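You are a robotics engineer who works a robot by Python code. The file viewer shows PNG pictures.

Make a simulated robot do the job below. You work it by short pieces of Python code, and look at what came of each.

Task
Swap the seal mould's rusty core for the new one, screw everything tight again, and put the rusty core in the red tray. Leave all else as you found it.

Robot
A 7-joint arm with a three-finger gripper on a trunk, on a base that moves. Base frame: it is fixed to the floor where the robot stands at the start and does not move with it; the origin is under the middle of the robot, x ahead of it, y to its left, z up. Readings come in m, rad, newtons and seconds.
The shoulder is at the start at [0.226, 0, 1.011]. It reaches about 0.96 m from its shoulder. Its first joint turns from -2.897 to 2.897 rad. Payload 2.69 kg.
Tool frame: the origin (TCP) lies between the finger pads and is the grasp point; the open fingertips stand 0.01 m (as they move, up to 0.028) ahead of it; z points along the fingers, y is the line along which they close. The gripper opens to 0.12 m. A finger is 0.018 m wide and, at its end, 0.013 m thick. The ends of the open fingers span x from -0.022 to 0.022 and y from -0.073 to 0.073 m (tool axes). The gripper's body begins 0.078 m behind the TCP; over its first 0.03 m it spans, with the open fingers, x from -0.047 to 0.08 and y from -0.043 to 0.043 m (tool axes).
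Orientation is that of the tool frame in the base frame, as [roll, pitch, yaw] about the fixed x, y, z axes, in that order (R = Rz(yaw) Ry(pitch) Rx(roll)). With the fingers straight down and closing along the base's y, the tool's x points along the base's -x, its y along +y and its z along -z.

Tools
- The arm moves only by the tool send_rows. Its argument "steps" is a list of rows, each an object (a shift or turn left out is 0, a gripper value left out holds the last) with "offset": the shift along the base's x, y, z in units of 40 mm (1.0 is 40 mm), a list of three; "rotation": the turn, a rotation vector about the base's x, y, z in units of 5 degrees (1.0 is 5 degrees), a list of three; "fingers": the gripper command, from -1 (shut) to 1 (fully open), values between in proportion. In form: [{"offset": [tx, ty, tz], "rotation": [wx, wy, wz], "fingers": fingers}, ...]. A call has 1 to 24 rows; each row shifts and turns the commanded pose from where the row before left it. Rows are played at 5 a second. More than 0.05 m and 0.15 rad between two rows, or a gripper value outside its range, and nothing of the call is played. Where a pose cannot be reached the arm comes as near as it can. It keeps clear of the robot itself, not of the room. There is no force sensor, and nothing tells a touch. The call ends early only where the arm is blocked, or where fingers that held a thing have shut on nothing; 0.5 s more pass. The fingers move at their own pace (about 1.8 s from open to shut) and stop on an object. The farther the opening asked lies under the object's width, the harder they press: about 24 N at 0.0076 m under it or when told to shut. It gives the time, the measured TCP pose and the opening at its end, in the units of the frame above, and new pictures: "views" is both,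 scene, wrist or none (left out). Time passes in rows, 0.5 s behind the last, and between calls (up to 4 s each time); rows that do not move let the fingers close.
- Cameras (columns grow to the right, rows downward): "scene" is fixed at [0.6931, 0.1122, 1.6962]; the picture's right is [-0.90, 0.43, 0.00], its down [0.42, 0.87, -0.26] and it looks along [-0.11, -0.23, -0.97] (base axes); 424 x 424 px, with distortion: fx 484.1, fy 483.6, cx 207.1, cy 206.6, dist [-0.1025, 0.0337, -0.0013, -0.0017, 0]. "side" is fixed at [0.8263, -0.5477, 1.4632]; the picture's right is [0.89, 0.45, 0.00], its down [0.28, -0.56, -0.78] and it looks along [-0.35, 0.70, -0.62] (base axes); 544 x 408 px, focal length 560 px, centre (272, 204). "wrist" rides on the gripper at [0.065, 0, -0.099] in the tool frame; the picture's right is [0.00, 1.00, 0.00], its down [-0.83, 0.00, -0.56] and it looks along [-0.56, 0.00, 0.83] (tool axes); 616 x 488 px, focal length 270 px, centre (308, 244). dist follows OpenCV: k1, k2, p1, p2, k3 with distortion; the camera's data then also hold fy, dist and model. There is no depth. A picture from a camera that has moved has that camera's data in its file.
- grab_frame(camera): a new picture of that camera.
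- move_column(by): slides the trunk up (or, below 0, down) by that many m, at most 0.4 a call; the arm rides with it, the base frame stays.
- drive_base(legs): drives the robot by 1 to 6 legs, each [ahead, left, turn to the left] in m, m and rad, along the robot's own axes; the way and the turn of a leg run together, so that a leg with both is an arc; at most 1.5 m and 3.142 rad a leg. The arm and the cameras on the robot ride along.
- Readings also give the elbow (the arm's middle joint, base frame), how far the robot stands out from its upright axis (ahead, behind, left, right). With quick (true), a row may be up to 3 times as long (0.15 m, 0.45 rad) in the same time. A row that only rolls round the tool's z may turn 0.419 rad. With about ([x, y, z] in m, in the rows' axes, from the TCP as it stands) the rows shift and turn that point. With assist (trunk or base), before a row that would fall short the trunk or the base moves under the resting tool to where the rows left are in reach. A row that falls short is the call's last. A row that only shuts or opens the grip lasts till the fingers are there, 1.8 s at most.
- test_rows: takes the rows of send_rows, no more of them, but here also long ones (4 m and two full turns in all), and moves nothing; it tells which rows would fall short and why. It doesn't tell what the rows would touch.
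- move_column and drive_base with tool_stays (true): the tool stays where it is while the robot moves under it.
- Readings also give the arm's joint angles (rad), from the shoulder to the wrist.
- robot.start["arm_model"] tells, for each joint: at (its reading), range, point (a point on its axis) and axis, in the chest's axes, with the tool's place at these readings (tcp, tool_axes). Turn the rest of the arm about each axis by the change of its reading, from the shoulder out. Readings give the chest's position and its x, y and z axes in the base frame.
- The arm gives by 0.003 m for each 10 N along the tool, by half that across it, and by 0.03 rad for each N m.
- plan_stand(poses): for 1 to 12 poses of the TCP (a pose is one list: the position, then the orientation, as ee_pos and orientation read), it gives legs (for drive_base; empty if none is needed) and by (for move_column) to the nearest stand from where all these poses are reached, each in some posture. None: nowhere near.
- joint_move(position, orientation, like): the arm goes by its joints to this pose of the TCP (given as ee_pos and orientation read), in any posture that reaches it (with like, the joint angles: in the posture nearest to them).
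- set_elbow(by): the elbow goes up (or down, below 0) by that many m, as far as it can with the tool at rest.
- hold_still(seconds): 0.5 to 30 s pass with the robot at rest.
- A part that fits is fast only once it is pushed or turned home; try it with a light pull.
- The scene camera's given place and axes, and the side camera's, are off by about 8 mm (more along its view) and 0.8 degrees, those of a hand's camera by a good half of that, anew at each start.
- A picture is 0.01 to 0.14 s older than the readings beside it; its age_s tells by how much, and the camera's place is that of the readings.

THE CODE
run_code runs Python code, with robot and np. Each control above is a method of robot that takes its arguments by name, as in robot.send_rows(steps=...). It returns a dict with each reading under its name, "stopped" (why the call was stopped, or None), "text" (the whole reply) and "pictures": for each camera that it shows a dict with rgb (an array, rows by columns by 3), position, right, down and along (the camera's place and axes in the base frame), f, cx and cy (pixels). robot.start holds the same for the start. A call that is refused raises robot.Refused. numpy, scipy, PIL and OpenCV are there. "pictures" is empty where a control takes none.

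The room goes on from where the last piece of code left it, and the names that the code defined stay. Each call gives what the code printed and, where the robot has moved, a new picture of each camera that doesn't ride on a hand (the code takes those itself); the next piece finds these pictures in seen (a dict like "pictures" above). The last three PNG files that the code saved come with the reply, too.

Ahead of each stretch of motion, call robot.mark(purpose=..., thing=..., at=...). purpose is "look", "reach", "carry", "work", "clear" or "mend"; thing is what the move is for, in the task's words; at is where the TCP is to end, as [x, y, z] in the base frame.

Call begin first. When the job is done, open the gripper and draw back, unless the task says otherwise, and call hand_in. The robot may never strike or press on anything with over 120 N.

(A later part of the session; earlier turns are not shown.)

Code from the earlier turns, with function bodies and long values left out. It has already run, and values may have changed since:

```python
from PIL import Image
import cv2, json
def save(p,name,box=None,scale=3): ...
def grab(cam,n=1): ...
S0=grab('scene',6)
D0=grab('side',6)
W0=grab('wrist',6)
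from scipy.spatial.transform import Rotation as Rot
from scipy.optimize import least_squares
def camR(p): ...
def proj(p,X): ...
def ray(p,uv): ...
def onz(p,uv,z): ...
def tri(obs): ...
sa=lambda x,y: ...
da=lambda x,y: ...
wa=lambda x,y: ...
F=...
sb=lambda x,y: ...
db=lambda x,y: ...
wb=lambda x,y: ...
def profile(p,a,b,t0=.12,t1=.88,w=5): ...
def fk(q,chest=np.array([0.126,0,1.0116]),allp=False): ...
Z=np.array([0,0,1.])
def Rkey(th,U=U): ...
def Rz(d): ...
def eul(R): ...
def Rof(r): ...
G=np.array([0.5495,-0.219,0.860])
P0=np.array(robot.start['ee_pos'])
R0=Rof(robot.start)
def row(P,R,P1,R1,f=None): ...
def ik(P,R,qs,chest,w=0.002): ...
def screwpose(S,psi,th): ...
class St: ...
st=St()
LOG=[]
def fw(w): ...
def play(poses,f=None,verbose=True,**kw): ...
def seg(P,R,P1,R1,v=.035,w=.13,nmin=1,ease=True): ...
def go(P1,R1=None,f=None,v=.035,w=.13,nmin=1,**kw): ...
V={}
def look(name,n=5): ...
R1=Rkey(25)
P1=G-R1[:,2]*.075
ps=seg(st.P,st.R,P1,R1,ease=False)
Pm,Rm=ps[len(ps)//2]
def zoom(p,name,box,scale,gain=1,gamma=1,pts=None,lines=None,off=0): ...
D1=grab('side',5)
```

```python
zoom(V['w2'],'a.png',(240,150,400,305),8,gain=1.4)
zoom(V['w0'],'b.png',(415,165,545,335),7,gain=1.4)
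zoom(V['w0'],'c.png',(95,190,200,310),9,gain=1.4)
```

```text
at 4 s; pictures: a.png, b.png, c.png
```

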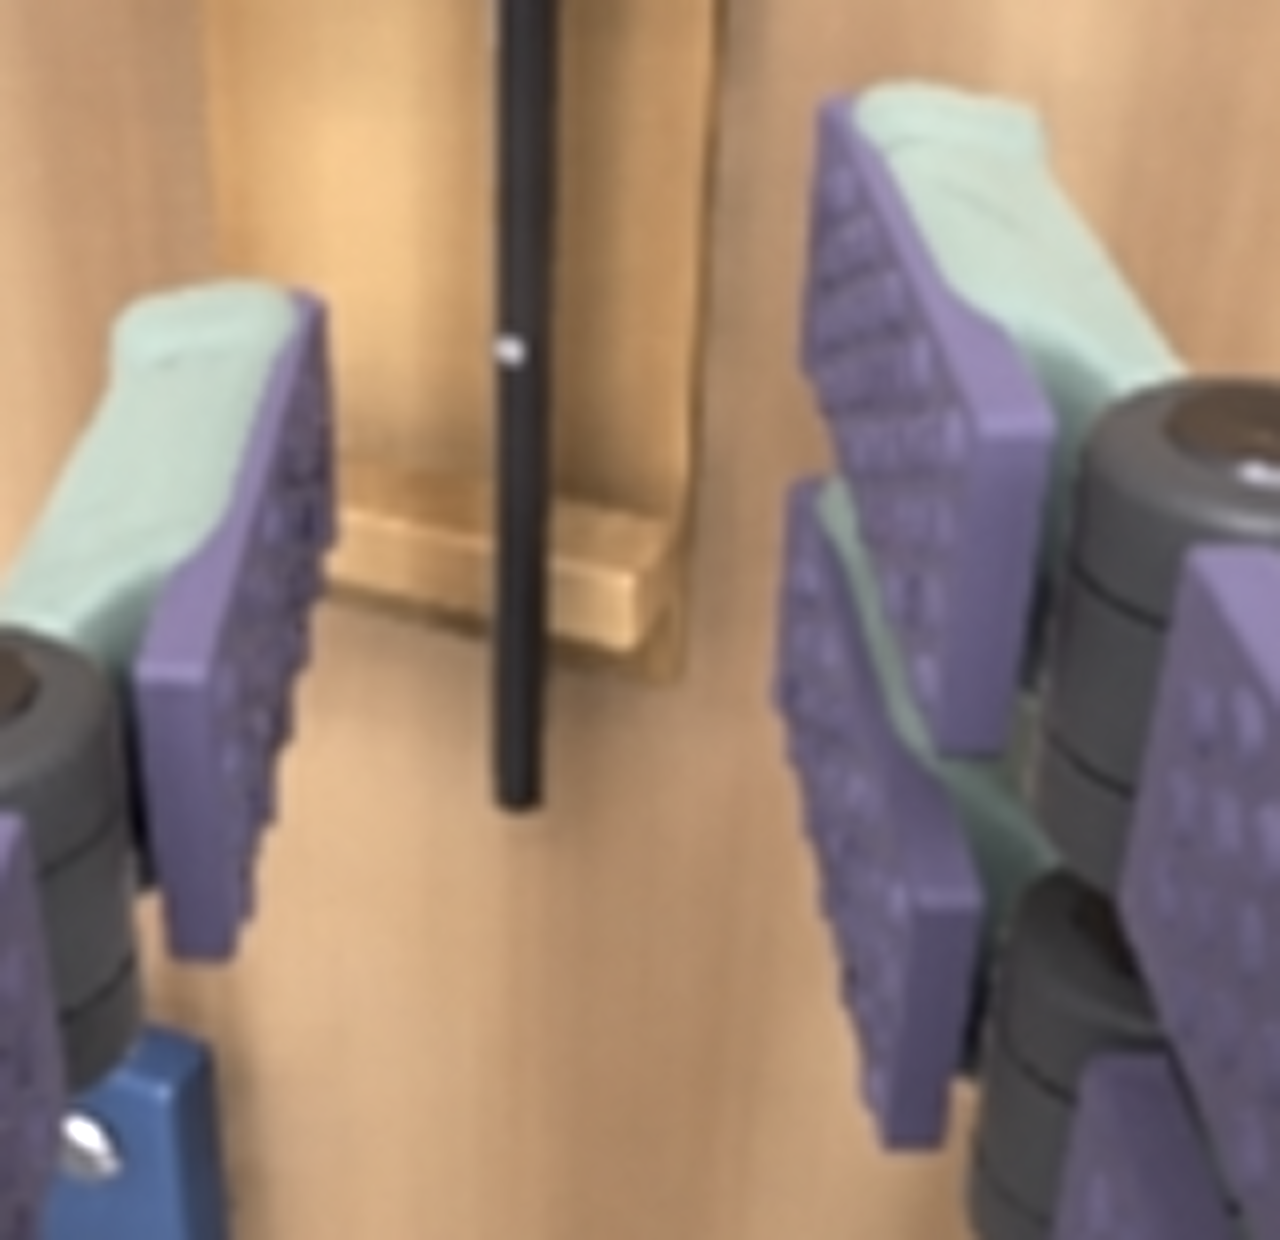

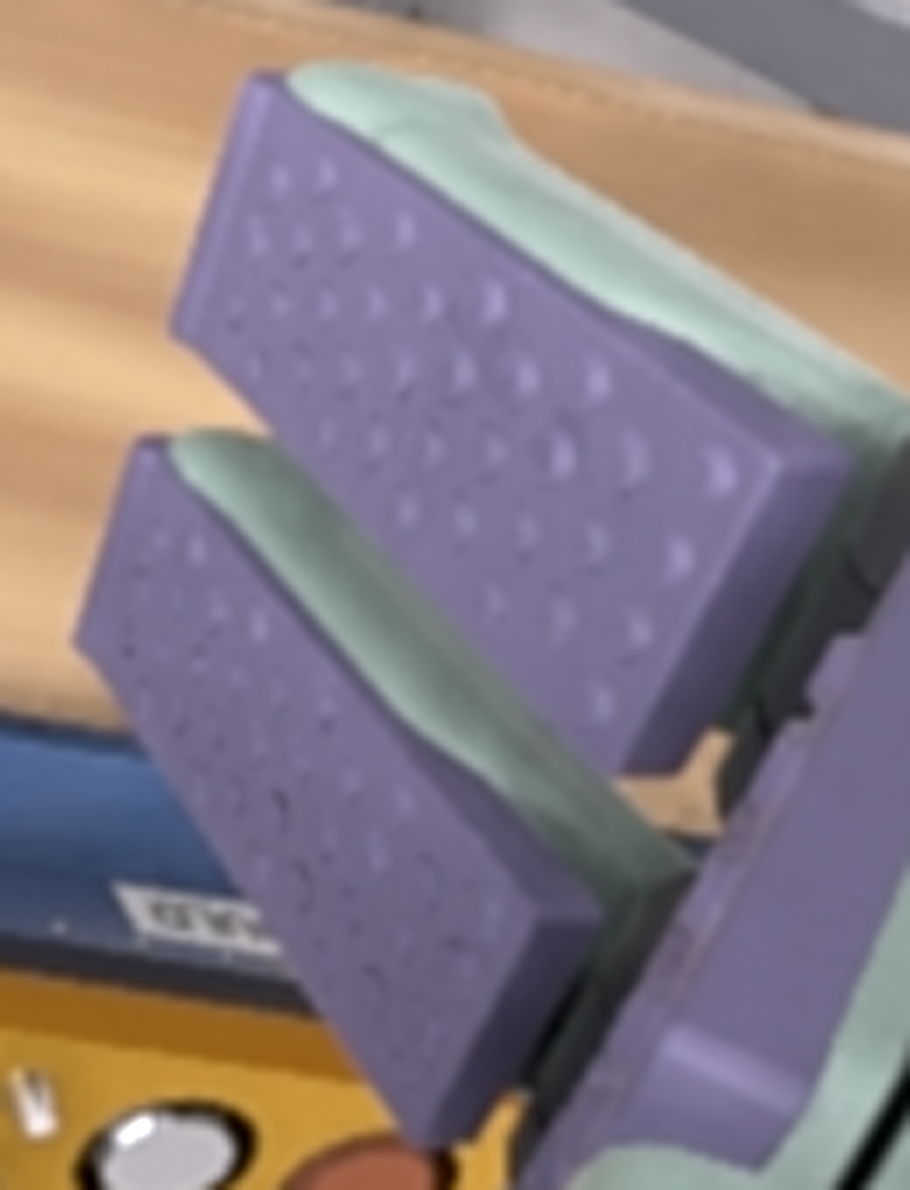

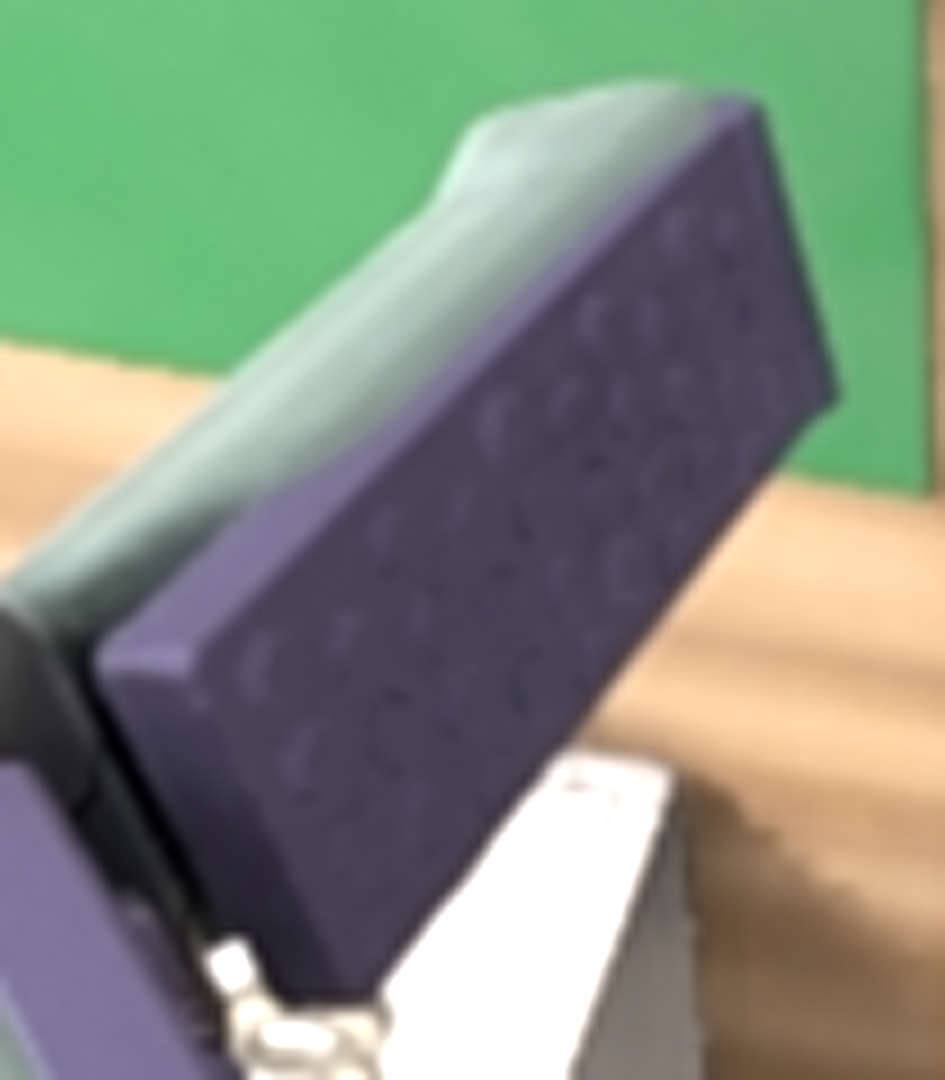

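```python
OBS={}  # name -> {view:uv}
def ob(n,v,uv): OBS.setdefault(n,{})[v]=np.array(uv,float)
for k,v in F.items():
    if k in('kcorner','screwA','screwB'):continue
    for c,uv in zip(('scene','side','w0'),v):
        if uv: ob(k,c,uv)
c2=lambda x,y:(135+x/6,90+y/6); c1=lambda x,y:(175+x/6,130+y/6)
for n,uv in dict(kdot=(1012,621),klong=(1019,962),kshort=(729,152),newtop=(137,268),r3=(1104,850),b1=(317,1083),b2=(694,1222),c1=(267,1012),c2=(771,1166),r4=(1137,138),r5=(695,101),r6=(1132,222),r7=(1110,793),r8=(1187,120),lab1=(19,1106),lab2=(99,1059),c1b=(309,979)).items(): ob(n,'w2',c2(*uv))
for n,uv in dict(kdot=(751,429),klong=(911,660),kshort=(418,266),newtop=(129,572),r3=(911,544),r1=(670,640),r2=(722,646),b1=(533,1088),b2=(834,1019),c1=(474,1054),c2=(858,951),r4=(632,96),r5=(382,247),r6=(660,142),r7=(886,503),r8=(664,67),lab1=(360,1246),lab2=(391,1181),y2=(742,1299),c1b=(492,1024)).items(): ob(n,'w1',c1(*uv))
ob('r4','w0',wb(208,140));ob('r5','w0',wb(137,511));ob('r6','w0',wb(280,152));ob('r7','w0',wb(820,256));ob('r8','w0',wb(220,88))
ob('lab1','w0',wa(681,966));ob('lab2','w0',wa(664,907))
def mkcam(P,R,m,base=W0):
    # m: camera mount (pos, rotmat) in the tool frame
    Rc=R@m[1];return dict(position=P+R@m[0],right=Rc[:,0],down=Rc[:,1],along=Rc[:,2],f=269.9,cx=308.,cy=244.)
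M0=(np.array([.065,0,-.099]),Rot.from_rotvec(np.radians([-26.5,-26.47,86.9])).as_matrix())
pa=lambda x,y:(240+x/8,150+y/8);pb=lambda x,y:(415+x/7,165+y/7);pc=lambda x,y:(95+x/9,190+y/9)
# (open idx, finger(+1,-1,0), side(+1,-1), tip(1)/root(0), uv)
PADS=[(1,1,1,1,pa(822,96)),(1,1,-1,1,pa(798,372)),(1,1,1,0,pa(975,432)),(1,1,-1,0,pa(940,757)),(1,-1,1,1,pa(790,482)),(1,-1,-1,1,pa(775,710)),(1,-1,1,0,pa(915,906)),(1,-1,-1,0,pa(885,1152)),
(1,0,1,1,pa(324,290)),(1,0,-1,1,pa(340,535)),(1,0,1,0,pa(203,678)),(1,0,-1,0,pa(235,963)),
(0,1,1,1,pb(247,70)),(0,1,-1,1,pb(167,332)),(0,1,1,0,pb(778,458)),(0,1,-1,0,pb(615,778)),(0,-1,1,1,pb(133,436)),(0,-1,-1,1,pb(72,642)),(0,-1,1,0,pb(538,922)),(0,-1,-1,0,pb(420,1152)),
(0,0,1,1,pc(762,92)),(0,0,-1,1,pc(843,398)),(0,0,1,0,pc(185,672)),(0,0,-1,0,pc(365,1008))]
LEVEL=[['b1','b2','b4'],['c1','c2','c4'],['y1','y2','y3','y4'],['core1','core2','core3'],['pinA','pinB'],['r1','r3','r4','r5','r6','r7'],['klong','kshort'],['r8','c1b']]
def pert(p,x):
    Rc=Rot.from_rotvec(x[3:]).as_matrix()@camR(p);q={k:v for k,v in p.items()}
    q.update(position=p['position']+x[:3],right=Rc[:,0],down=Rc[:,1],along=Rc[:,2]);return q
def BA():
    names=[n for n in OBS if len(OBS[n])>1];views=sorted({v for n in names for v in OBS[n]}-{'scene','side'})
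    def cams(x):
        m=(M0[0]+x[12:15],Rot.from_rotvec(x[15:18]).as_matrix()@M0[1])
        C={'scene':pert(S0,x[:6]),'side':pert(D0,x[6:12])}
        for i,v in enumerate(views):
            d=x[24+6*i:30+6*i];C[v]=mkcam(V[v]['P']+d[:3],Rot.from_rotvec(d[3:]).as_matrix()@V[v]['R'],m)
        return C,m
    n0=24+6*len(views);C,_=cams(np.zeros(n0))
    X0=np.array([tri([(C[v],uv) for v,uv in OBS[n].items()])[0] for n in names])
    sig=np.r_[[.008]*3,[.012]*3,[.008]*3,[.012]*3,[.004]*3,[.007]*3,[.0005,.0005,.0005,.001,.001,.005],([.0005]*3+[.0015]*3)*len(views)]
    def res(x):
        C,m=cams(x);X=x[n0:].reshape(-1,3);r=[x[:n0]/sig]
        for v in C:
            idx=[i for i,n in enumerate(names) if v in OBS[n]]
            r.append(((proj(C[v],X[idx])-np.array([OBS[names[i]][v] for i in idx]))/.35).ravel())
        for g in LEVEL:
            z=np.array([X[names.index(n),2] for n in g if n in names]);r.append((z-z.mean())/.0002)
        xc,hw,dy,z0,z1,L=x[18:24]+[.013,.009,0,.010,.028,.034]
        Pp=np.array([[f*xc+s*hw,(-1 if f==0 else 1)*((.06,.0151)[o]+dy),(z0,z1)[o]-L*(1-t)] for o,f,s,t,uv in PADS])
        r.append(((proj(mkcam(np.zeros(3),np.eye(3),m),Pp)-np.array([p[4] for p in PADS]))/.9).ravel())
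        return np.concatenate(r)
    s=least_squares(res,np.r_[np.zeros(n0),X0.ravel()],x_scale=1e-3,loss='soft_l1',f_scale=1.5)
    cov=np.linalg.inv(s.jac.T@s.jac);sd=np.sqrt(np.diag(cov))
    print('rms',np.sqrt(np.mean(s.fun**2)));print((s.x[:n0]*1000).reshape(-1,6).round(2));print('sd',(sd[:24]*1000).reshape(-1,6).round(2))
    print('pads',s.fun[-48:].round(1))
    C,m=cams(s.x);X=dict(zip(names,s.x[n0:].reshape(-1,3)))
    return C,m,X
C,MNT,X=BA()
for n in X: print(n,X[n],{v:(proj(C[v],X[n])[0]-uv).round(1).tolist() for v,uv in OBS[n].items()})
```

```text
rms 0.8966911242951648
[[  5.18   1.52  -9.38  -4.86   7.04 -10.02]
 [  1.5   -5.48   6.12   7.98   4.38  -8.07]
 [ -4.16  -2.6   -6.49  -6.07   9.57  -5.88]
 [  0.05  -0.33   1.36  -0.06   0.15  14.24]
 [ -0.12  -0.39  -0.13  -0.2    0.22  -0.88]
 [  0.16   0.34   0.37   0.26  -0.59   0.84]
 [ -0.06   0.04  -0.2    0.82   0.09   0.24]]
sd [[4.39 4.5  4.8  5.53 5.14 3.36]
 [4.22 3.02 3.37 3.85 4.89 3.77]
 [0.4  0.36 1.1  2.07 2.32 2.32]
 [0.14 0.12 0.29 0.7  0.7  0.49]]
pads [ 1.8 -0.1  2.1 -1.9 -1.1 -0.9 -2.2  0.6  1.8 -0.5  1.4 -2.2 -1.4  0.3 -1.7  1.5 -1.7  0.4 -2.2 -0.5  2.8  0.2  1.8  1.3  1.1  0.   1.6 -1.9 -0.1  0.4 -1.1
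  0.7  1.5 -0.6  1.3 -1.5 -0.4 -0.3 -1.2  0.4 -1.6  0.3 -1.8 -1.6  1.5 -0.1  0.3  2.5]
pinA [ 0.6721 -0.0751  0.9248] {'scene': [-0.1, 0.1], 'side': [0.0, 0.0], 'w0': [-0.0, -0.2]}
pinB [0.7307 0.0775 0.9248] {'scene': [0.0, -0.2], 'side': [0.2, -0.2]}
core1 [ 0.6919 -0.0419  0.9175] {'scene': [0.2, 0.1], 'side': [-0.0, 0.1], 'w0': [-0.1, 0.1]}
core2 [0.7007 0.0012 0.9174] {'scene': [0.3, 0.2], 'side': [-0.1, 0.1], 'w0': [-0.1, 0.4]}
core3 [0.7103 0.0448 0.9175] {'scene': [0.1, 0.1], 'side': [-0.0, 0.1]}
y1 [ 0.7085 -0.1014  0.9159] {'scene': [-0.3, -0.2], 'side': [0.1, 0.1], 'w0': [0.3, -0.4]}
y2 [ 0.6539 -0.0902  0.9159] {'scene': [-0.4, 0.1], 'side': [-0.1, -0.2], 'w0': [-0.3, -0.2], 'w1': [0.1, 0.2]}
y3 [0.6941 0.1037 0.9159] {'scene': [-0.3, 0.2], 'side': [-0.4, -0.1]}
y4 [0.7488 0.0923 0.9159] {'scene': [0.1, -0.1], 'side': [0.1, -0.1]}
b1 [ 0.7193 -0.1179  0.8616] {'scene': [-0.0, -0.1], 'side': [-0.1, 0.3], 'w0': [-0.4, 0.2], 'w2': [-0.0, 0.2], 'w1': [0.4, 0.6]}
b2 [ 0.6366 -0.1007  0.8617] {'scene': [0.0, 0.1], 'side': [-0.1, 0.4], 'w0': [0.3, -0.2], 'w2': [-0.4, -0.3], 'w1': [0.5, 0.1]}
b4 [0.7654 0.1033 0.8617] {'scene': [0.1, -0.1], 'side': [0.1, 0.0]}
c1 [ 0.7288 -0.1321  0.8578] {'scene': [0.1, 0.1], 'side': [0.2, 0.0], 'w0': [0.4, -0.1], 'w2': [0.3, -1.1], 'w1': [-0.1, 0.1]}
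c2 [ 0.6211 -0.1106  0.8576] {'scene': [-0.1, 0.0], 'side': [-0.8, 0.3], 'w0': [-0.1, 0.6], 'w2': [-1.0, 0.9], 'w1': [0.9, -0.4]}
c4 [0.7801 0.1134 0.8577] {'scene': [-0.0, -0.1], 'side': [0.1, -0.1]}
klong [ 0.5589 -0.1626  0.8676] {'scene': [0.5, 0.4], 'side': [-0.4, 0.2], 'w0': [-0.1, 0.2], 'w2': [-0.1, 0.1], 'w1': [-0.1, -0.1]}
kshort [ 0.5735 -0.2602  0.8676] {'scene': [-0.8, -0.1], 'w0': [-0.3, 0.1], 'w2': [0.4, 0.2], 'w1': [-0.1, 0.1]}
kdot [ 0.5494 -0.2094  0.8699] {'scene': [-0.0, -0.1], 'side': [0.3, -0.2], 'w0': [-0.0, -0.1], 'w2': [0.1, -0.1], 'w1': [-0.1, 0.1]}
newtop [ 0.6472 -0.2596  0.8853] {'scene': [-0.1, -0.0], 'w0': [-0.4, 0.3], 'w2': [-0.2, 0.3], 'w1': [0.5, -0.7]}
r1 [ 0.5942 -0.1883  0.8643] {'scene': [0.1, 0.0], 'side': [0.1, -0.5], 'w0': [-0.3, -0.3], 'w1': [-0.3, 0.1]}
r2 [ 0.5971 -0.1773  0.8508] {'scene': [0.2, -0.2], 'side': [0.3, 0.1], 'w0': [-0.4, -0.1], 'w1': [0.2, 0.2]}
r3 [ 0.5457 -0.1781  0.8643] {'scene': [0.2, 0.2], 'side': [0.1, -0.4], 'w0': [-0.1, 0.3], 'w2': [0.0, -0.2], 'w1': [0.0, -0.1]}
r4 [ 0.5296 -0.2553  0.8643] {'w2': [0.0, -0.0], 'w1': [-0.2, -0.0], 'w0': [0.3, -0.1]}
r5 [ 0.5787 -0.2657  0.8644] {'w2': [0.2, -0.3], 'w1': [-0.2, 0.7], 'w0': [0.3, -0.1]}
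r6 [ 0.5312 -0.248   0.8643] {'w2': [0.1, -0.1], 'w1': [0.0, 0.3], 'w0': [-0.2, 0.0]}
r7 [ 0.5438 -0.1859  0.8644] {'w2': [-0.2, -0.2], 'w1': [0.2, -0.1], 'w0': [0.5, -0.0]}
r8 [ 0.5306 -0.2553  0.8481] {'w2': [-0.1, 0.1], 'w1': [-0.1, -0.1], 'w0': [0.2, -0.3]}
lab1 [ 0.8018 -0.1083  0.8723] {'w2': [0.2, 0.3], 'w1': [-0.9, -0.4], 'w0': [0.2, 0.1]}
lab2 [ 0.7943 -0.1112  0.8571] {'w2': [0.1, 0.1], 'w1': [-0.4, -0.1], 'w0': [0.2, -0.1]}
c1b [ 0.7286 -0.1319  0.8481] {'w2': [0.0, 0.1], 'w1': [-0.1, -0.1]}
at 4 s; pictures: none, as the robot has not moved
```

```python
ang=np.radians(-11.5); U=np.array([np.cos(ang),np.sin(ang),0]); A=np.cross(Z,U)
KC=np.array([.5494,-.2094,.8671])-A*.045   # where the axes of the two arms cross
G=KC+A*.037
RG=Rkey(30,U);PG=G-RG[:,2]*.0225
bias=np.array([-.0007,-.0003,-.0013])
robot.mark(purpose='reach',thing='hex key',at=list(PG))
go(PG-bias,RG,f=fw(.016),v=.014)
p=look('w3')
def wc(p,m=None):
    q=mkcam(p['P'],p['R'],m or MNT);q['rgb']=p['rgb'];q['flt']=p['flt'];return q
zoom(p,'a.png',(180,60,440,330),5,gain=1.3,pts=proj(wc(p),np.array([X[n] for n in X])))
D1=grab('side',5);zoom(D1,'b.png',(100,270,255,408),8)
```

```text
t 5.3 pos [0.5364, -0.2153, 0.8873] err mm [-1.1 -0.6 -0.6] deg [ 0.06 -0.01 -0.09] w 0.0157 q [-0.567, 1.916, 1.372, 2.529, 1.726, 1.518, -0.251] stop None
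w3 cam in tool [ 0.064  -0.0005 -0.0995] [-26.429  -26.3431  86.8166]
side noise 1.0840823497665153
at 5 s; pictures: scene, side, a.png, b.png
```

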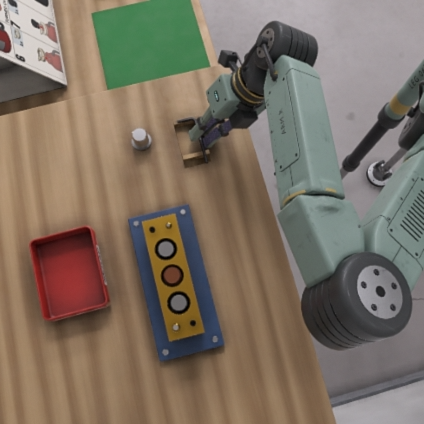

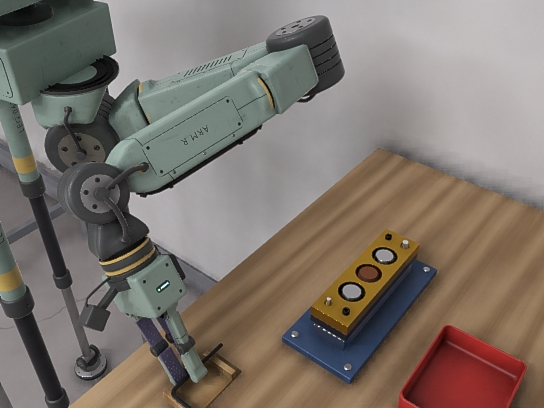

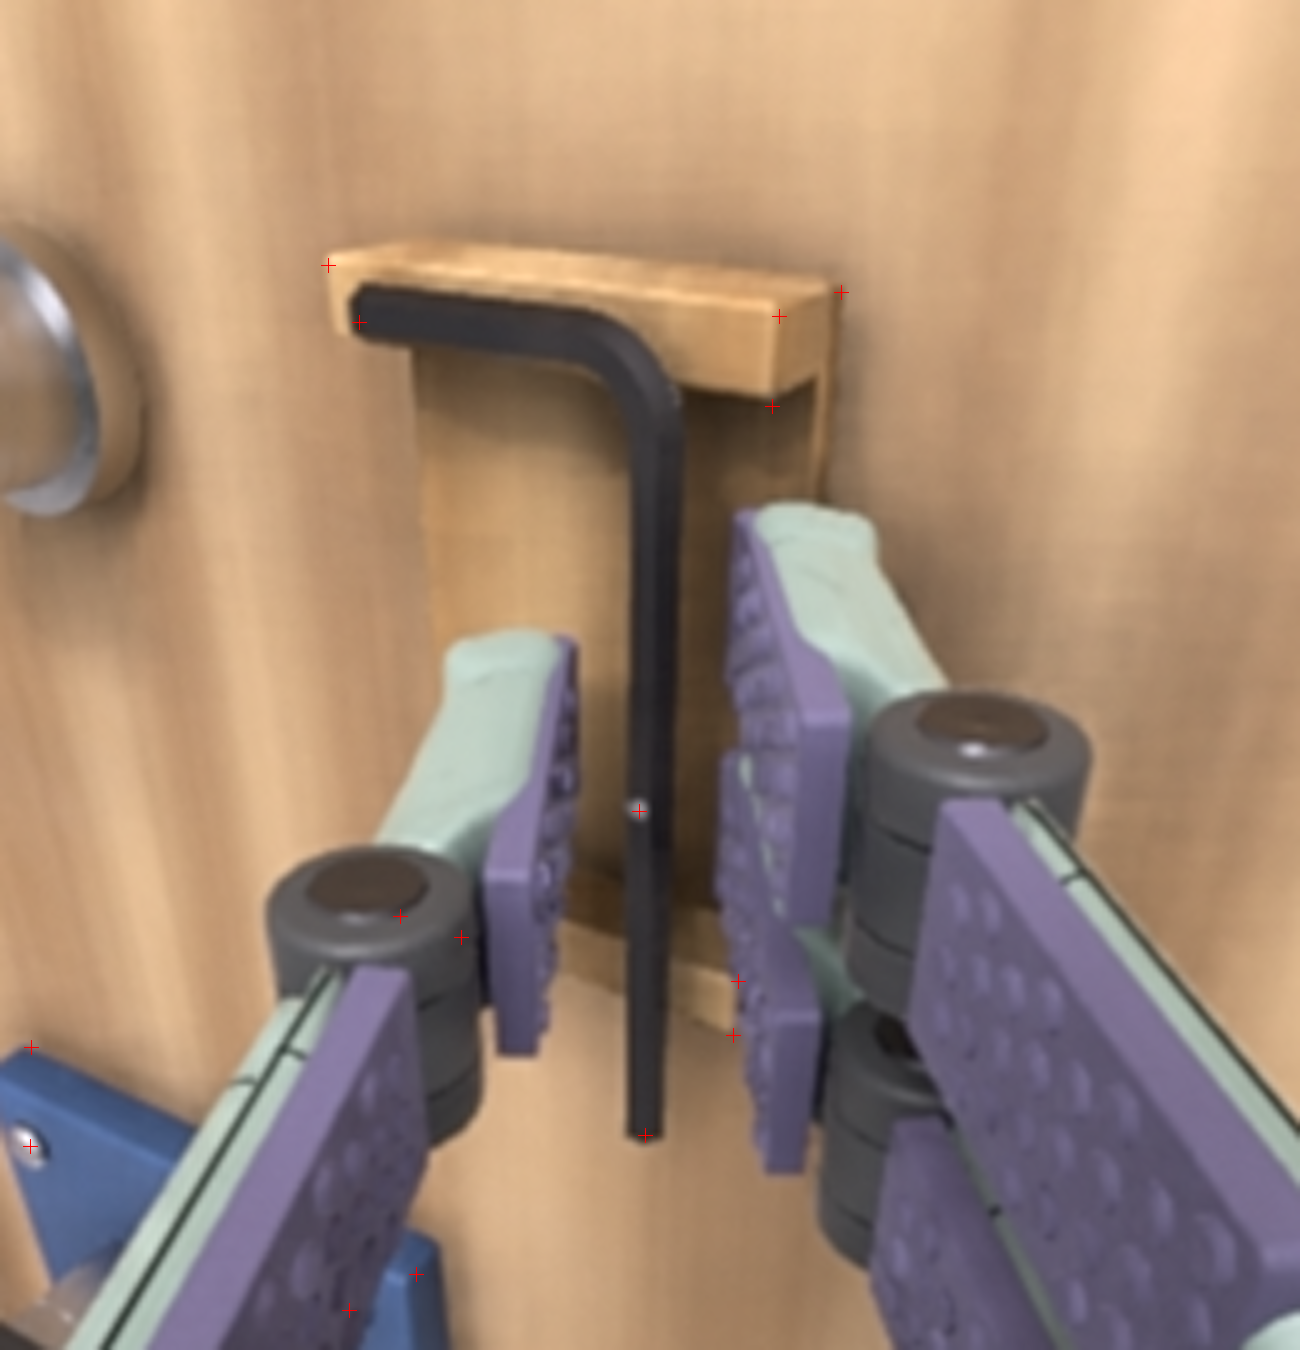

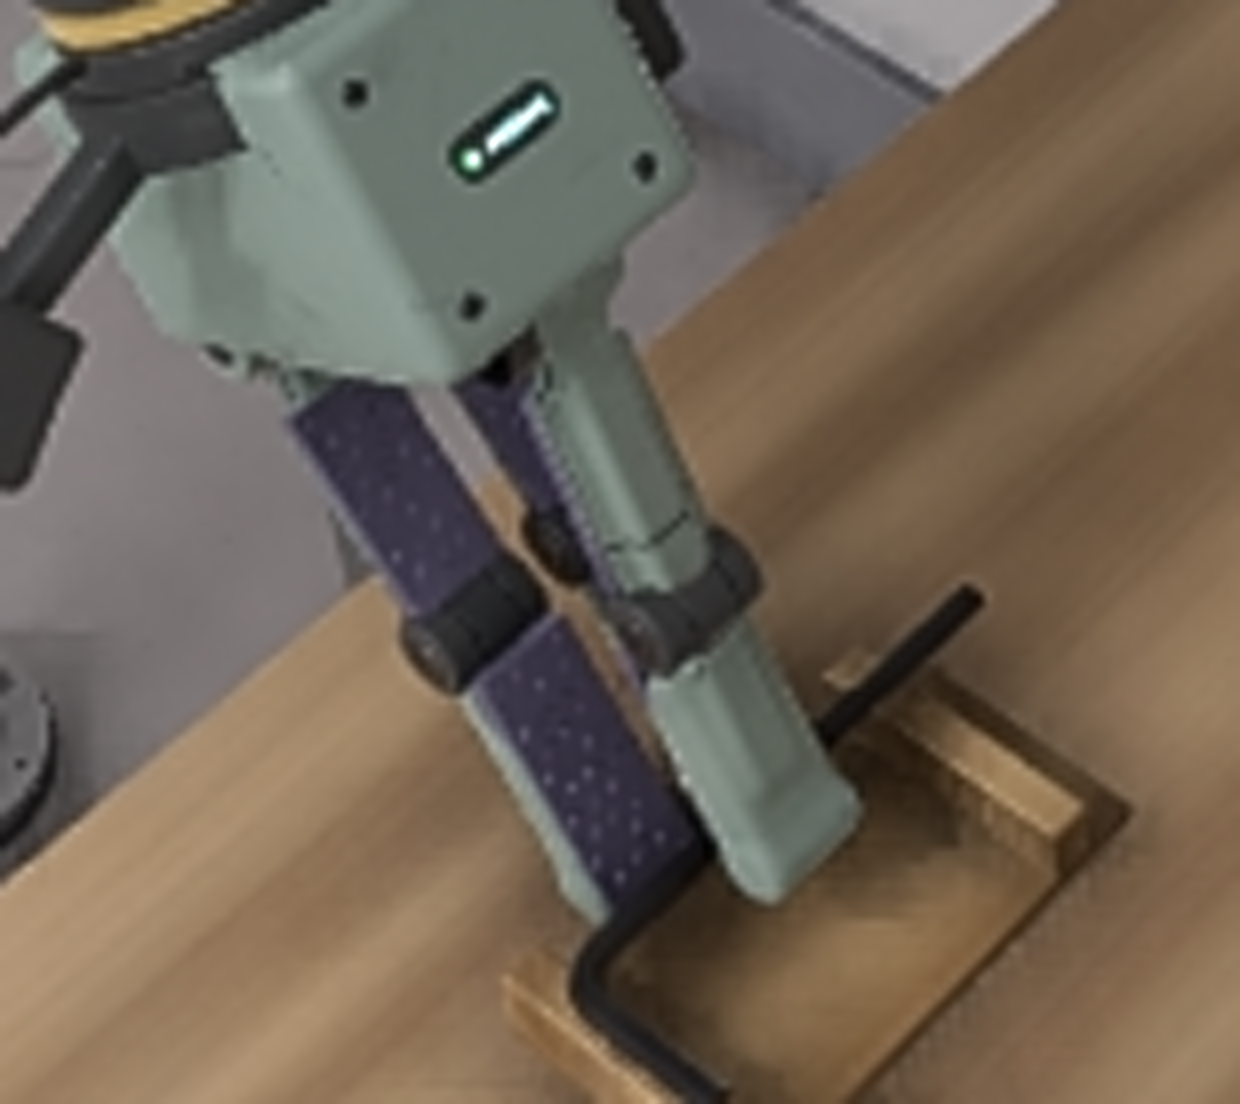

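```python
c3=lambda x,y:(180+x/5,60+y/5)
for n,uv in dict(kdot=(638,808),klong=(645,1137),kshort=(351,311),b1=(28,1146),r4=(777,302),r5=(324,253),r6=(771,399),r8=(840,280),c1b=(25,1046)).items(): ob(n,'w3',c3(*uv))
d1=lambda x,y:(100+x/8,270+y/8)
# pads: (view, camera, finger, side, tip, uv)
PAD2=[(('w0','w2')[o],'wrist',f,s,t,uv) for o,f,s,t,uv in PADS]
PAD2+=[('w2','side',1,1,1,d1(455,708)),('w2','side',1,-1,1,d1(541,630)),('w2','side',1,1,0,d1(318,468)),('w2','side',1,-1,0,d1(408,390)),('w3','side',1,1,0,d1(474,690)),('w3','side',1,-1,0,d1(562,610))]
WID={'w0':.1199,'w2':.0303,'w3':.0157}
TOOLP={'s1':{('w3','side'):d1(355,93)},'s2':{('w3','side'):d1(472,306),('w2','side'):d1(372,85)}}
def BA(quiet=False):
    names=[n for n in OBS if len(OBS[n])>1];views=sorted(({v for n in names for v in OBS[n]}|{k[0] for n in TOOLP for k in TOOLP[n]})-{'scene','side'})
    tn=[n for n in TOOLP if len(TOOLP[n])>2]
    NB=30
    def cams(x):
        m=(M0[0]+x[12:15],Rot.from_rotvec(x[15:18]).as_matrix()@M0[1])
        C={'scene':pert(S0,x[:6]),'side':pert(D0,x[6:12])};T={}
        for i,v in enumerate(views):
            d=x[NB+6*i:NB+6+6*i];T[v]=(V[v]['P']+d[:3],Rot.from_rotvec(d[3:]).as_matrix()@V[v]['R']);C[v]=mkcam(*T[v],m)
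        return C,m,T
    n0=NB+6*len(views);C,_,_=cams(np.zeros(n0))
    X0=np.array([tri([(C[v],uv) for v,uv in OBS[n].items()])[0] for n in names]+[[0,0,-.1]]*len(tn))
    sig=np.r_[[.008]*3,[.012]*3,[.008]*3,[.012]*3,[.004]*3,[.007]*3,[.0005,.0005,.0005,.001,.001,.005],[.002,.002,.002,.001,.001,.001],([.0006]*3+[.0015]*3)*len(views)]
    def res(x):
        C,m,T=cams(x);X=x[n0:].reshape(-1,3);r=[x[:n0]/sig]
        for v in C:
            idx=[i for i,n in enumerate(names) if v in OBS[n]]
            if idx:r.append(((proj(C[v],X[idx])-np.array([OBS[names[i]][v] for i in idx]))/.35).ravel())
        for j,n in enumerate(tn):
            for (v,c),uv in TOOLP[n].items(): r.append((proj(C[c],T[v][0]+T[v][1]@X[len(names)+j])[0]-uv)/.3)
        for g in LEVEL:
            z=np.array([X[names.index(n),2] for n in g if n in names]);r.append((z-z.mean())/.0002)
        xc,hw,dy,z0,z1,L,toe0,toe1,dth,dz3,_,_=x[18:30]+[.013,.009,0,.010,.028,.048,0,0,0,0,0,0]
        for v,c,f,s,t,uv in PAD2:
            Pp=np.array([f*xc+s*hw,(-1 if f==0 else 1)*(WID[v]/2+dy+(1-t)*(toe0 if v=='w0' else toe1)),{'w0':z0,'w2':z1,'w3':z1+dz3}[v]-L*(1-t)+(dth if f==0 else 0)])
            r.append((proj(C[v if c=='wrist' else c],T[v][0]+T[v][1]@Pp)[0]-uv)/.7)
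        return np.concatenate(r)
    s=least_squares(res,np.r_[np.zeros(n0),X0.ravel()],x_scale=1e-3,loss='soft_l1',f_scale=1.5)
    cov=np.linalg.inv(s.jac.T@s.jac);sd=np.sqrt(np.diag(cov))
    print('rms',np.sqrt(np.mean(s.fun**2)),views);print((s.x[:n0]*1000).reshape(-1,6).round(2));print('sd',(sd[:30]*1000).reshape(-1,6).round(2))
    if not quiet:print('pads',s.fun[-2*len(PAD2):].round(1))
    C,m,T=cams(s.x);X=dict(zip(names+tn,s.x[n0:].reshape(-1,3)))
    return C,m,X,T
C,MNT,X,T=BA()
for n in X: print(n,X[n],{v:(proj(C[v],X[n])[0]-uv).round(1).tolist() for v,uv in OBS[n].items()})
for n in('kdot','klong','kshort'):print(n,T['w3'][1].T@(X[n]-T['w3'][0]))
```

```text
rms 0.7305574226073405 ['w0', 'w1', 'w2', 'w3']
[[  4.42   0.52 -13.76  -6.26   6.31 -10.68]
 [  0.48  -3.68   3.93   7.17   3.9   -7.76]
 [ -3.78  -2.02  -4.47  -3.47   4.4   -3.21]
 [  0.04  -0.3    0.22   0.17   0.24  -1.42]
 [  1.62   1.81   0.4   -0.82  -0.    -0.  ]
 [ -0.36  -0.24  -0.19   0.46   0.54  -0.17]
 [  0.08   0.02   0.43  -0.23  -0.     1.16]
 [ -0.14  -0.41   0.19   0.47  -0.2    0.03]
 [  0.4    0.8   -0.39   0.06   0.09  -0.75]]
sd [[4.22 4.33 4.43 5.46 5.   3.11]
 [3.94 2.79 3.17 3.64 4.72 3.64]
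 [0.37 0.27 0.87 1.73 2.2  2.12]
 [0.11 0.09 0.19 0.69 0.69 0.33]
 [0.25 0.19 0.32 0.73 1.   1.  ]]
pads [-0.6  0.4  0.  -1.4  0.7 -1.4 -0.9  0.6 -0.2  0.3 -0.5 -1.5  0.3 -0.1 -0.3  1.5  0.3  1.1 -0.4  0.2  0.2 -0.7 -0.6  0.5 -0.1  0.7  0.4 -1.2  1.1  0.1 -0.5
  0.6  0.3  0.6  0.1 -0.2  0.5 -1.  -0.7 -0.3 -0.   1.5 -0.  -0.8  0.9 -1.5 -0.3  1.4  0.  -0.4 -0.5  0.4  0.8 -1.1  0.3  0.1  1.1 -0.5  0.2  0.7]
pinA [ 0.6719 -0.0761  0.9248] {'scene': [-0.1, 0.1], 'side': [-0.0, 0.0], 'w0': [-0.0, -0.2]}
pinB [0.7303 0.0756 0.9247] {'scene': [0.0, -0.2], 'side': [0.2, -0.2]}
core1 [ 0.6917 -0.0431  0.9175] {'scene': [0.2, 0.1], 'side': [-0.0, 0.1], 'w0': [-0.1, 0.1]}
core2 [ 0.7004 -0.0002  0.9175] {'scene': [0.3, 0.2], 'side': [-0.1, 0.1], 'w0': [-0.1, 0.4]}
core3 [0.7099 0.0431 0.9175] {'scene': [0.1, 0.1], 'side': [-0.0, 0.1]}
y1 [ 0.7081 -0.1023  0.916 ] {'scene': [-0.3, -0.2], 'side': [0.1, 0.1], 'w0': [0.3, -0.4]}
y2 [ 0.6538 -0.0911  0.9159] {'scene': [-0.4, 0.0], 'side': [-0.1, -0.2], 'w0': [-0.3, -0.1], 'w1': [0.2, 0.1]}
y3 [0.6938 0.1016 0.916 ] {'scene': [-0.3, 0.2], 'side': [-0.4, -0.1]}
y4 [0.7483 0.0903 0.9159] {'scene': [0.1, -0.1], 'side': [0.1, -0.1]}
b1 [ 0.7189 -0.1187  0.8622] {'scene': [-0.0, -0.1], 'side': [-0.1, 0.2], 'w0': [-0.2, 0.1], 'w2': [0.2, 0.1], 'w1': [0.6, 0.5], 'w3': [-0.2, -0.2]}
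b2 [ 0.6366 -0.1017  0.8622] {'scene': [0.0, 0.0], 'side': [-0.2, 0.4], 'w0': [0.3, -0.1], 'w2': [-0.4, -0.3], 'w1': [0.6, 0.2]}
b4 [0.7648 0.1011 0.8622] {'scene': [0.1, -0.1], 'side': [0.1, -0.0]}
c1 [ 0.7285 -0.133   0.8584] {'scene': [0.0, 0.1], 'side': [0.2, 0.0], 'w0': [0.5, -0.1], 'w2': [0.3, -1.3], 'w1': [-0.0, -0.0]}
c2 [ 0.6212 -0.1116  0.8581] {'scene': [-0.1, -0.1], 'side': [-0.8, 0.2], 'w0': [-0.1, 0.7], 'w2': [-1.0, 0.9], 'w1': [0.9, -0.3]}
c4 [0.7794 0.1111 0.8582] {'scene': [-0.0, -0.1], 'side': [0.1, -0.2]}
klong [ 0.5591 -0.1632  0.8677] {'scene': [0.6, 0.4], 'side': [-0.6, 0.1], 'w0': [-0.0, 0.2], 'w2': [0.0, 0.3], 'w1': [-0.0, 0.0], 'w3': [-0.1, -0.3]}
kshort [ 0.5735 -0.2605  0.8678] {'scene': [-0.7, -0.2], 'w0': [-0.4, 0.1], 'w2': [0.2, 0.1], 'w1': [-0.3, 0.0], 'w3': [0.2, 0.1]}
kdot [ 0.5496 -0.2098  0.8697] {'scene': [0.1, -0.1], 'side': [0.2, -0.1], 'w0': [-0.1, -0.2], 'w2': [0.2, 0.0], 'w1': [-0.1, 0.1], 'w3': [-0.1, -0.0]}
newtop [ 0.647  -0.2599  0.8851] {'scene': [-0.1, 0.0], 'w0': [-0.4, 0.1], 'w2': [-0.3, 0.3], 'w1': [0.5, -0.8]}
r1 [ 0.5944 -0.1888  0.8642] {'scene': [0.1, 0.1], 'side': [0.1, -0.3], 'w0': [-0.2, -0.3], 'w1': [-0.3, 0.1]}
r2 [ 0.5973 -0.1778  0.851 ] {'scene': [0.2, -0.2], 'side': [0.2, 0.1], 'w0': [-0.4, -0.0], 'w1': [0.2, 0.2]}
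r3 [ 0.546  -0.1786  0.8642] {'scene': [0.2, 0.2], 'side': [0.0, -0.3], 'w0': [-0.1, 0.3], 'w2': [0.0, -0.1], 'w1': [0.0, -0.1]}
r4 [ 0.5298 -0.2556  0.8642] {'w2': [-0.0, -0.2], 'w1': [-0.4, -0.1], 'w0': [0.2, -0.1], 'w3': [0.1, 0.2]}
r5 [ 0.5785 -0.2659  0.8642] {'w2': [0.3, -0.4], 'w1': [-0.1, 0.5], 'w0': [0.3, -0.3], 'w3': [-0.2, 0.1]}
r6 [ 0.5314 -0.2481  0.8642] {'w2': [0.1, 0.2], 'w1': [0.1, 0.4], 'w0': [-0.2, 0.0], 'w3': [0.0, -0.3]}
r7 [ 0.5441 -0.1865  0.8643] {'w2': [-0.2, -0.2], 'w1': [0.2, -0.1], 'w0': [0.4, 0.0]}
r8 [ 0.5305 -0.2555  0.849 ] {'w2': [-0.1, -0.1], 'w1': [-0.3, -0.2], 'w0': [0.0, -0.2], 'w3': [0.1, 0.2]}
lab1 [ 0.8002 -0.1097  0.8738] {'w2': [0.2, 0.3], 'w1': [-0.8, -0.4], 'w0': [0.2, 0.1]}
lab2 [ 0.7926 -0.1126  0.8588] {'w2': [0.0, 0.0], 'w1': [-0.3, -0.1], 'w0': [0.3, -0.2]}
c1b [ 0.7282 -0.1328  0.849 ] {'w2': [-0.1, 0.1], 'w1': [-0.1, -0.0], 'w3': [0.2, 0.0]}
kdot [-0.0071 -0.0015  0.0207]
klong [-0.0547 -0.0003  0.0224]
kshort [ 0.0376 -0.0296  0.0391]
at 5 s; pictures: none, as the robot has not moved
```

```python
robot.mark(purpose='reach',thing='hex key',at=list(PG+RG[:,2]*.0015))
Pn=st.P+RG[:,2]*.0015
play([(Pn,RG),(Pn,RG,-1.0),(Pn,RG,-1.0)])
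PGRASP=st.P.copy();QGRASP=np.array(st.r['joint angles'])
p=look('w4')
zoom(p,'a.png',(180,60,440,330),5,gain=1.6)
D1=grab('side',5);zoom(D1,'b.png',(100,270,255,408),8)
```

```text
t 6.3 pos [0.5367, -0.2147, 0.8856] err mm [-1.5  0.1 -1. ] deg [-0.06  0.01 -0.09] w 0.0056 q [-0.565, 1.915, 1.375, 2.527, 1.73, 1.517, -0.251] stop None
w4 cam in tool [ 0.0639 -0.0006 -0.0998] [-26.4996 -26.3393  86.9092]
side noise 1.0838221228470637
at 6 s; pictures: scene, side, a.png, b.png
```

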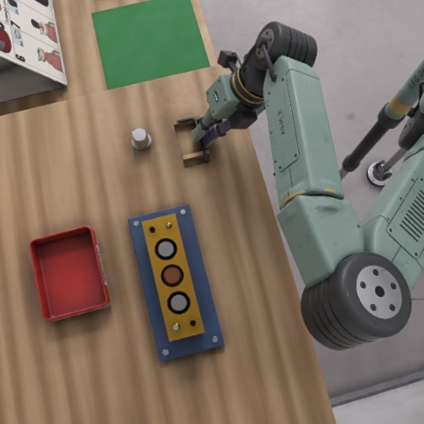

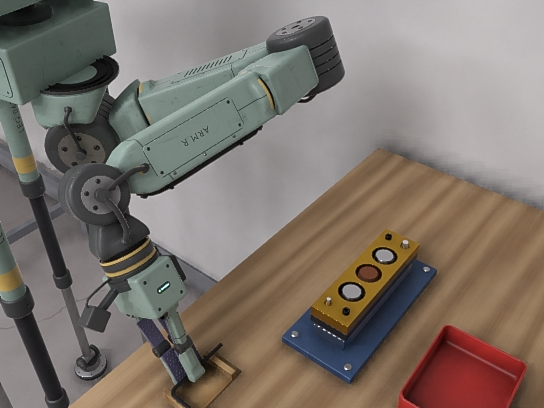

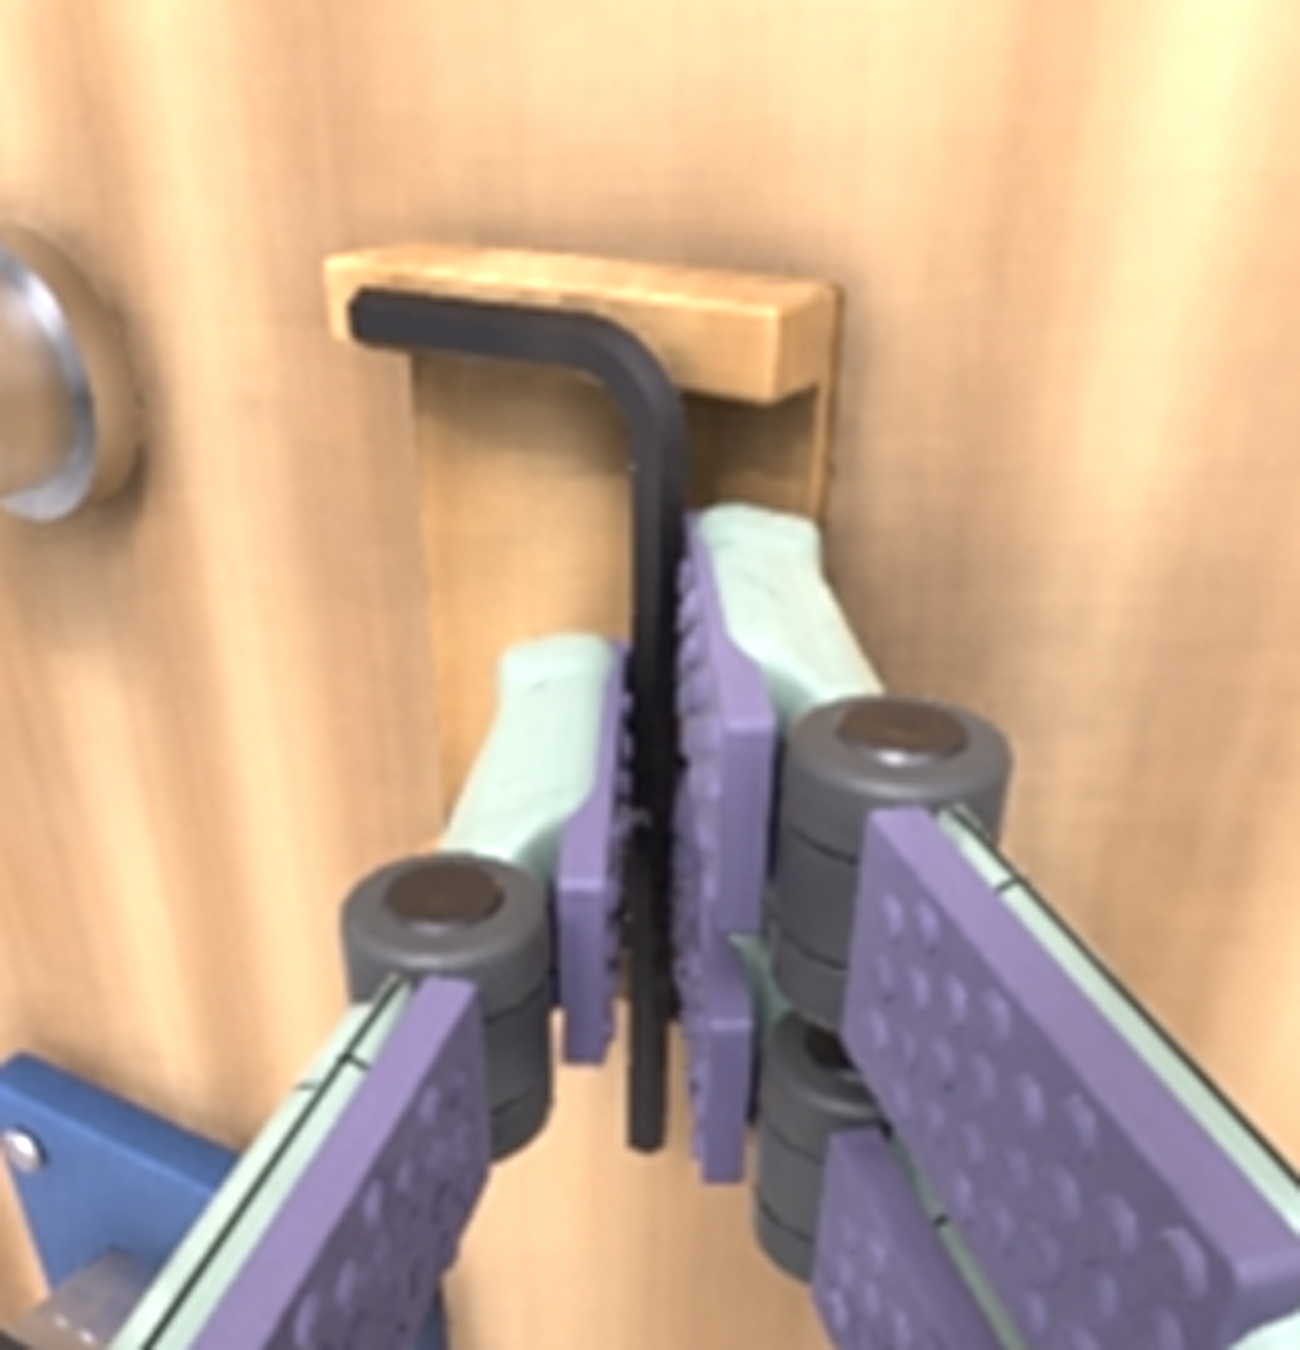

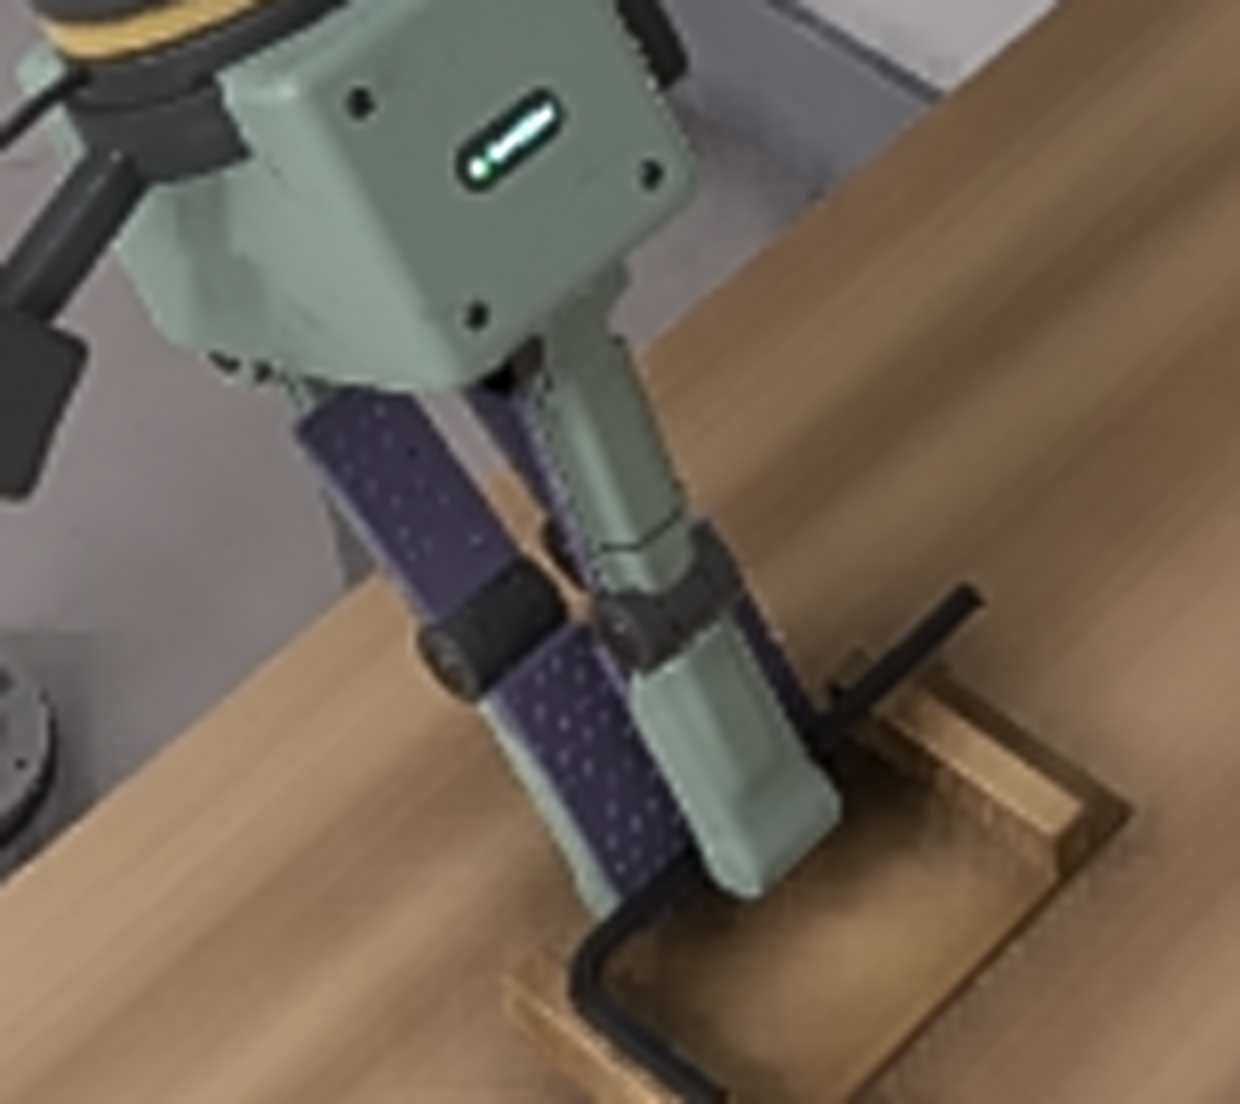

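```python
SA=onz(C['scene'],F['screwA'][0],.919);SB=onz(C['scene'],F['screwB'][0],.919);print(SA,SB,onz(C['side'],da(497,639),.919),onz(C['side'],da(795,118),.919))
SA[2]=SB[2]=.922
KT=np.array([.0376,-.0292,.0378])
def Rw(psi): return Rz(psi)@Rkey(-60,U)
def wpose(S,psi): R=Rw(psi);return S-R@KT,R
def test(poses):
    P,R=st.P,st.R;rows=[]
    for p in poses: rows.append(row(P,R,p[0],p[1]));P,R=p[0],p[1]
    return robot.test_rows(steps=rows)['text']
up=(st.P+[0.02,0.0,.07],st.R)
for nm,S in(('A',SA),('B',SB)):
    for d in(10,-10):
        psis=[80+d*i for i in range(16)]
        print(nm,d,test([up]+[wpose(S,p) for p in psis]))
```

```text
[ 0.6982 -0.0815  0.919 ] [0.7037 0.0809 0.919 ] [ 0.6979 -0.0814  0.919 ] [0.7036 0.0813 0.919 ]
A 10 would fall short: row 11, 12, 13, 15, 16, 17 (row 11: joint 4 at its end (1 is at the shoulder); short by 0.006 m and 0.175 rad; another posture of the arm reaches the last pose; with assist the robot looks for a place from which the rows are in reach)
A -10 would fall short: row 7, 8, 9, 10, 11, 12, 13, 14, 15, 16, 17 (row 7: joint 6 at its end (1 is at the shoulder); short by 0.009 m and 0.209 rad; another posture of the arm reaches the last pose; with assist the robot looks for a place from which the rows are in reach)
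B 10 would fall short: row 13, 14, 17 (row 13: joint 4 at its end (1 is at the shoulder); short by 0.003 m and 0.087 rad; another posture of the arm reaches the last pose; with assist the robot looks for a place from which the rows are in reach)
B -10 would fall short: row 5, 6, 7, 8, 9, 10, 11, 12, 13, 14, 15, 16, 17 (row 5: joint 6 at its end (1 is at the shoulder); short by 0.009 m and 0.209 rad; another posture of the arm reaches the last pose; with assist the robot looks for a place from which the rows are in reach)
at 6 s; pictures: scene, side
```

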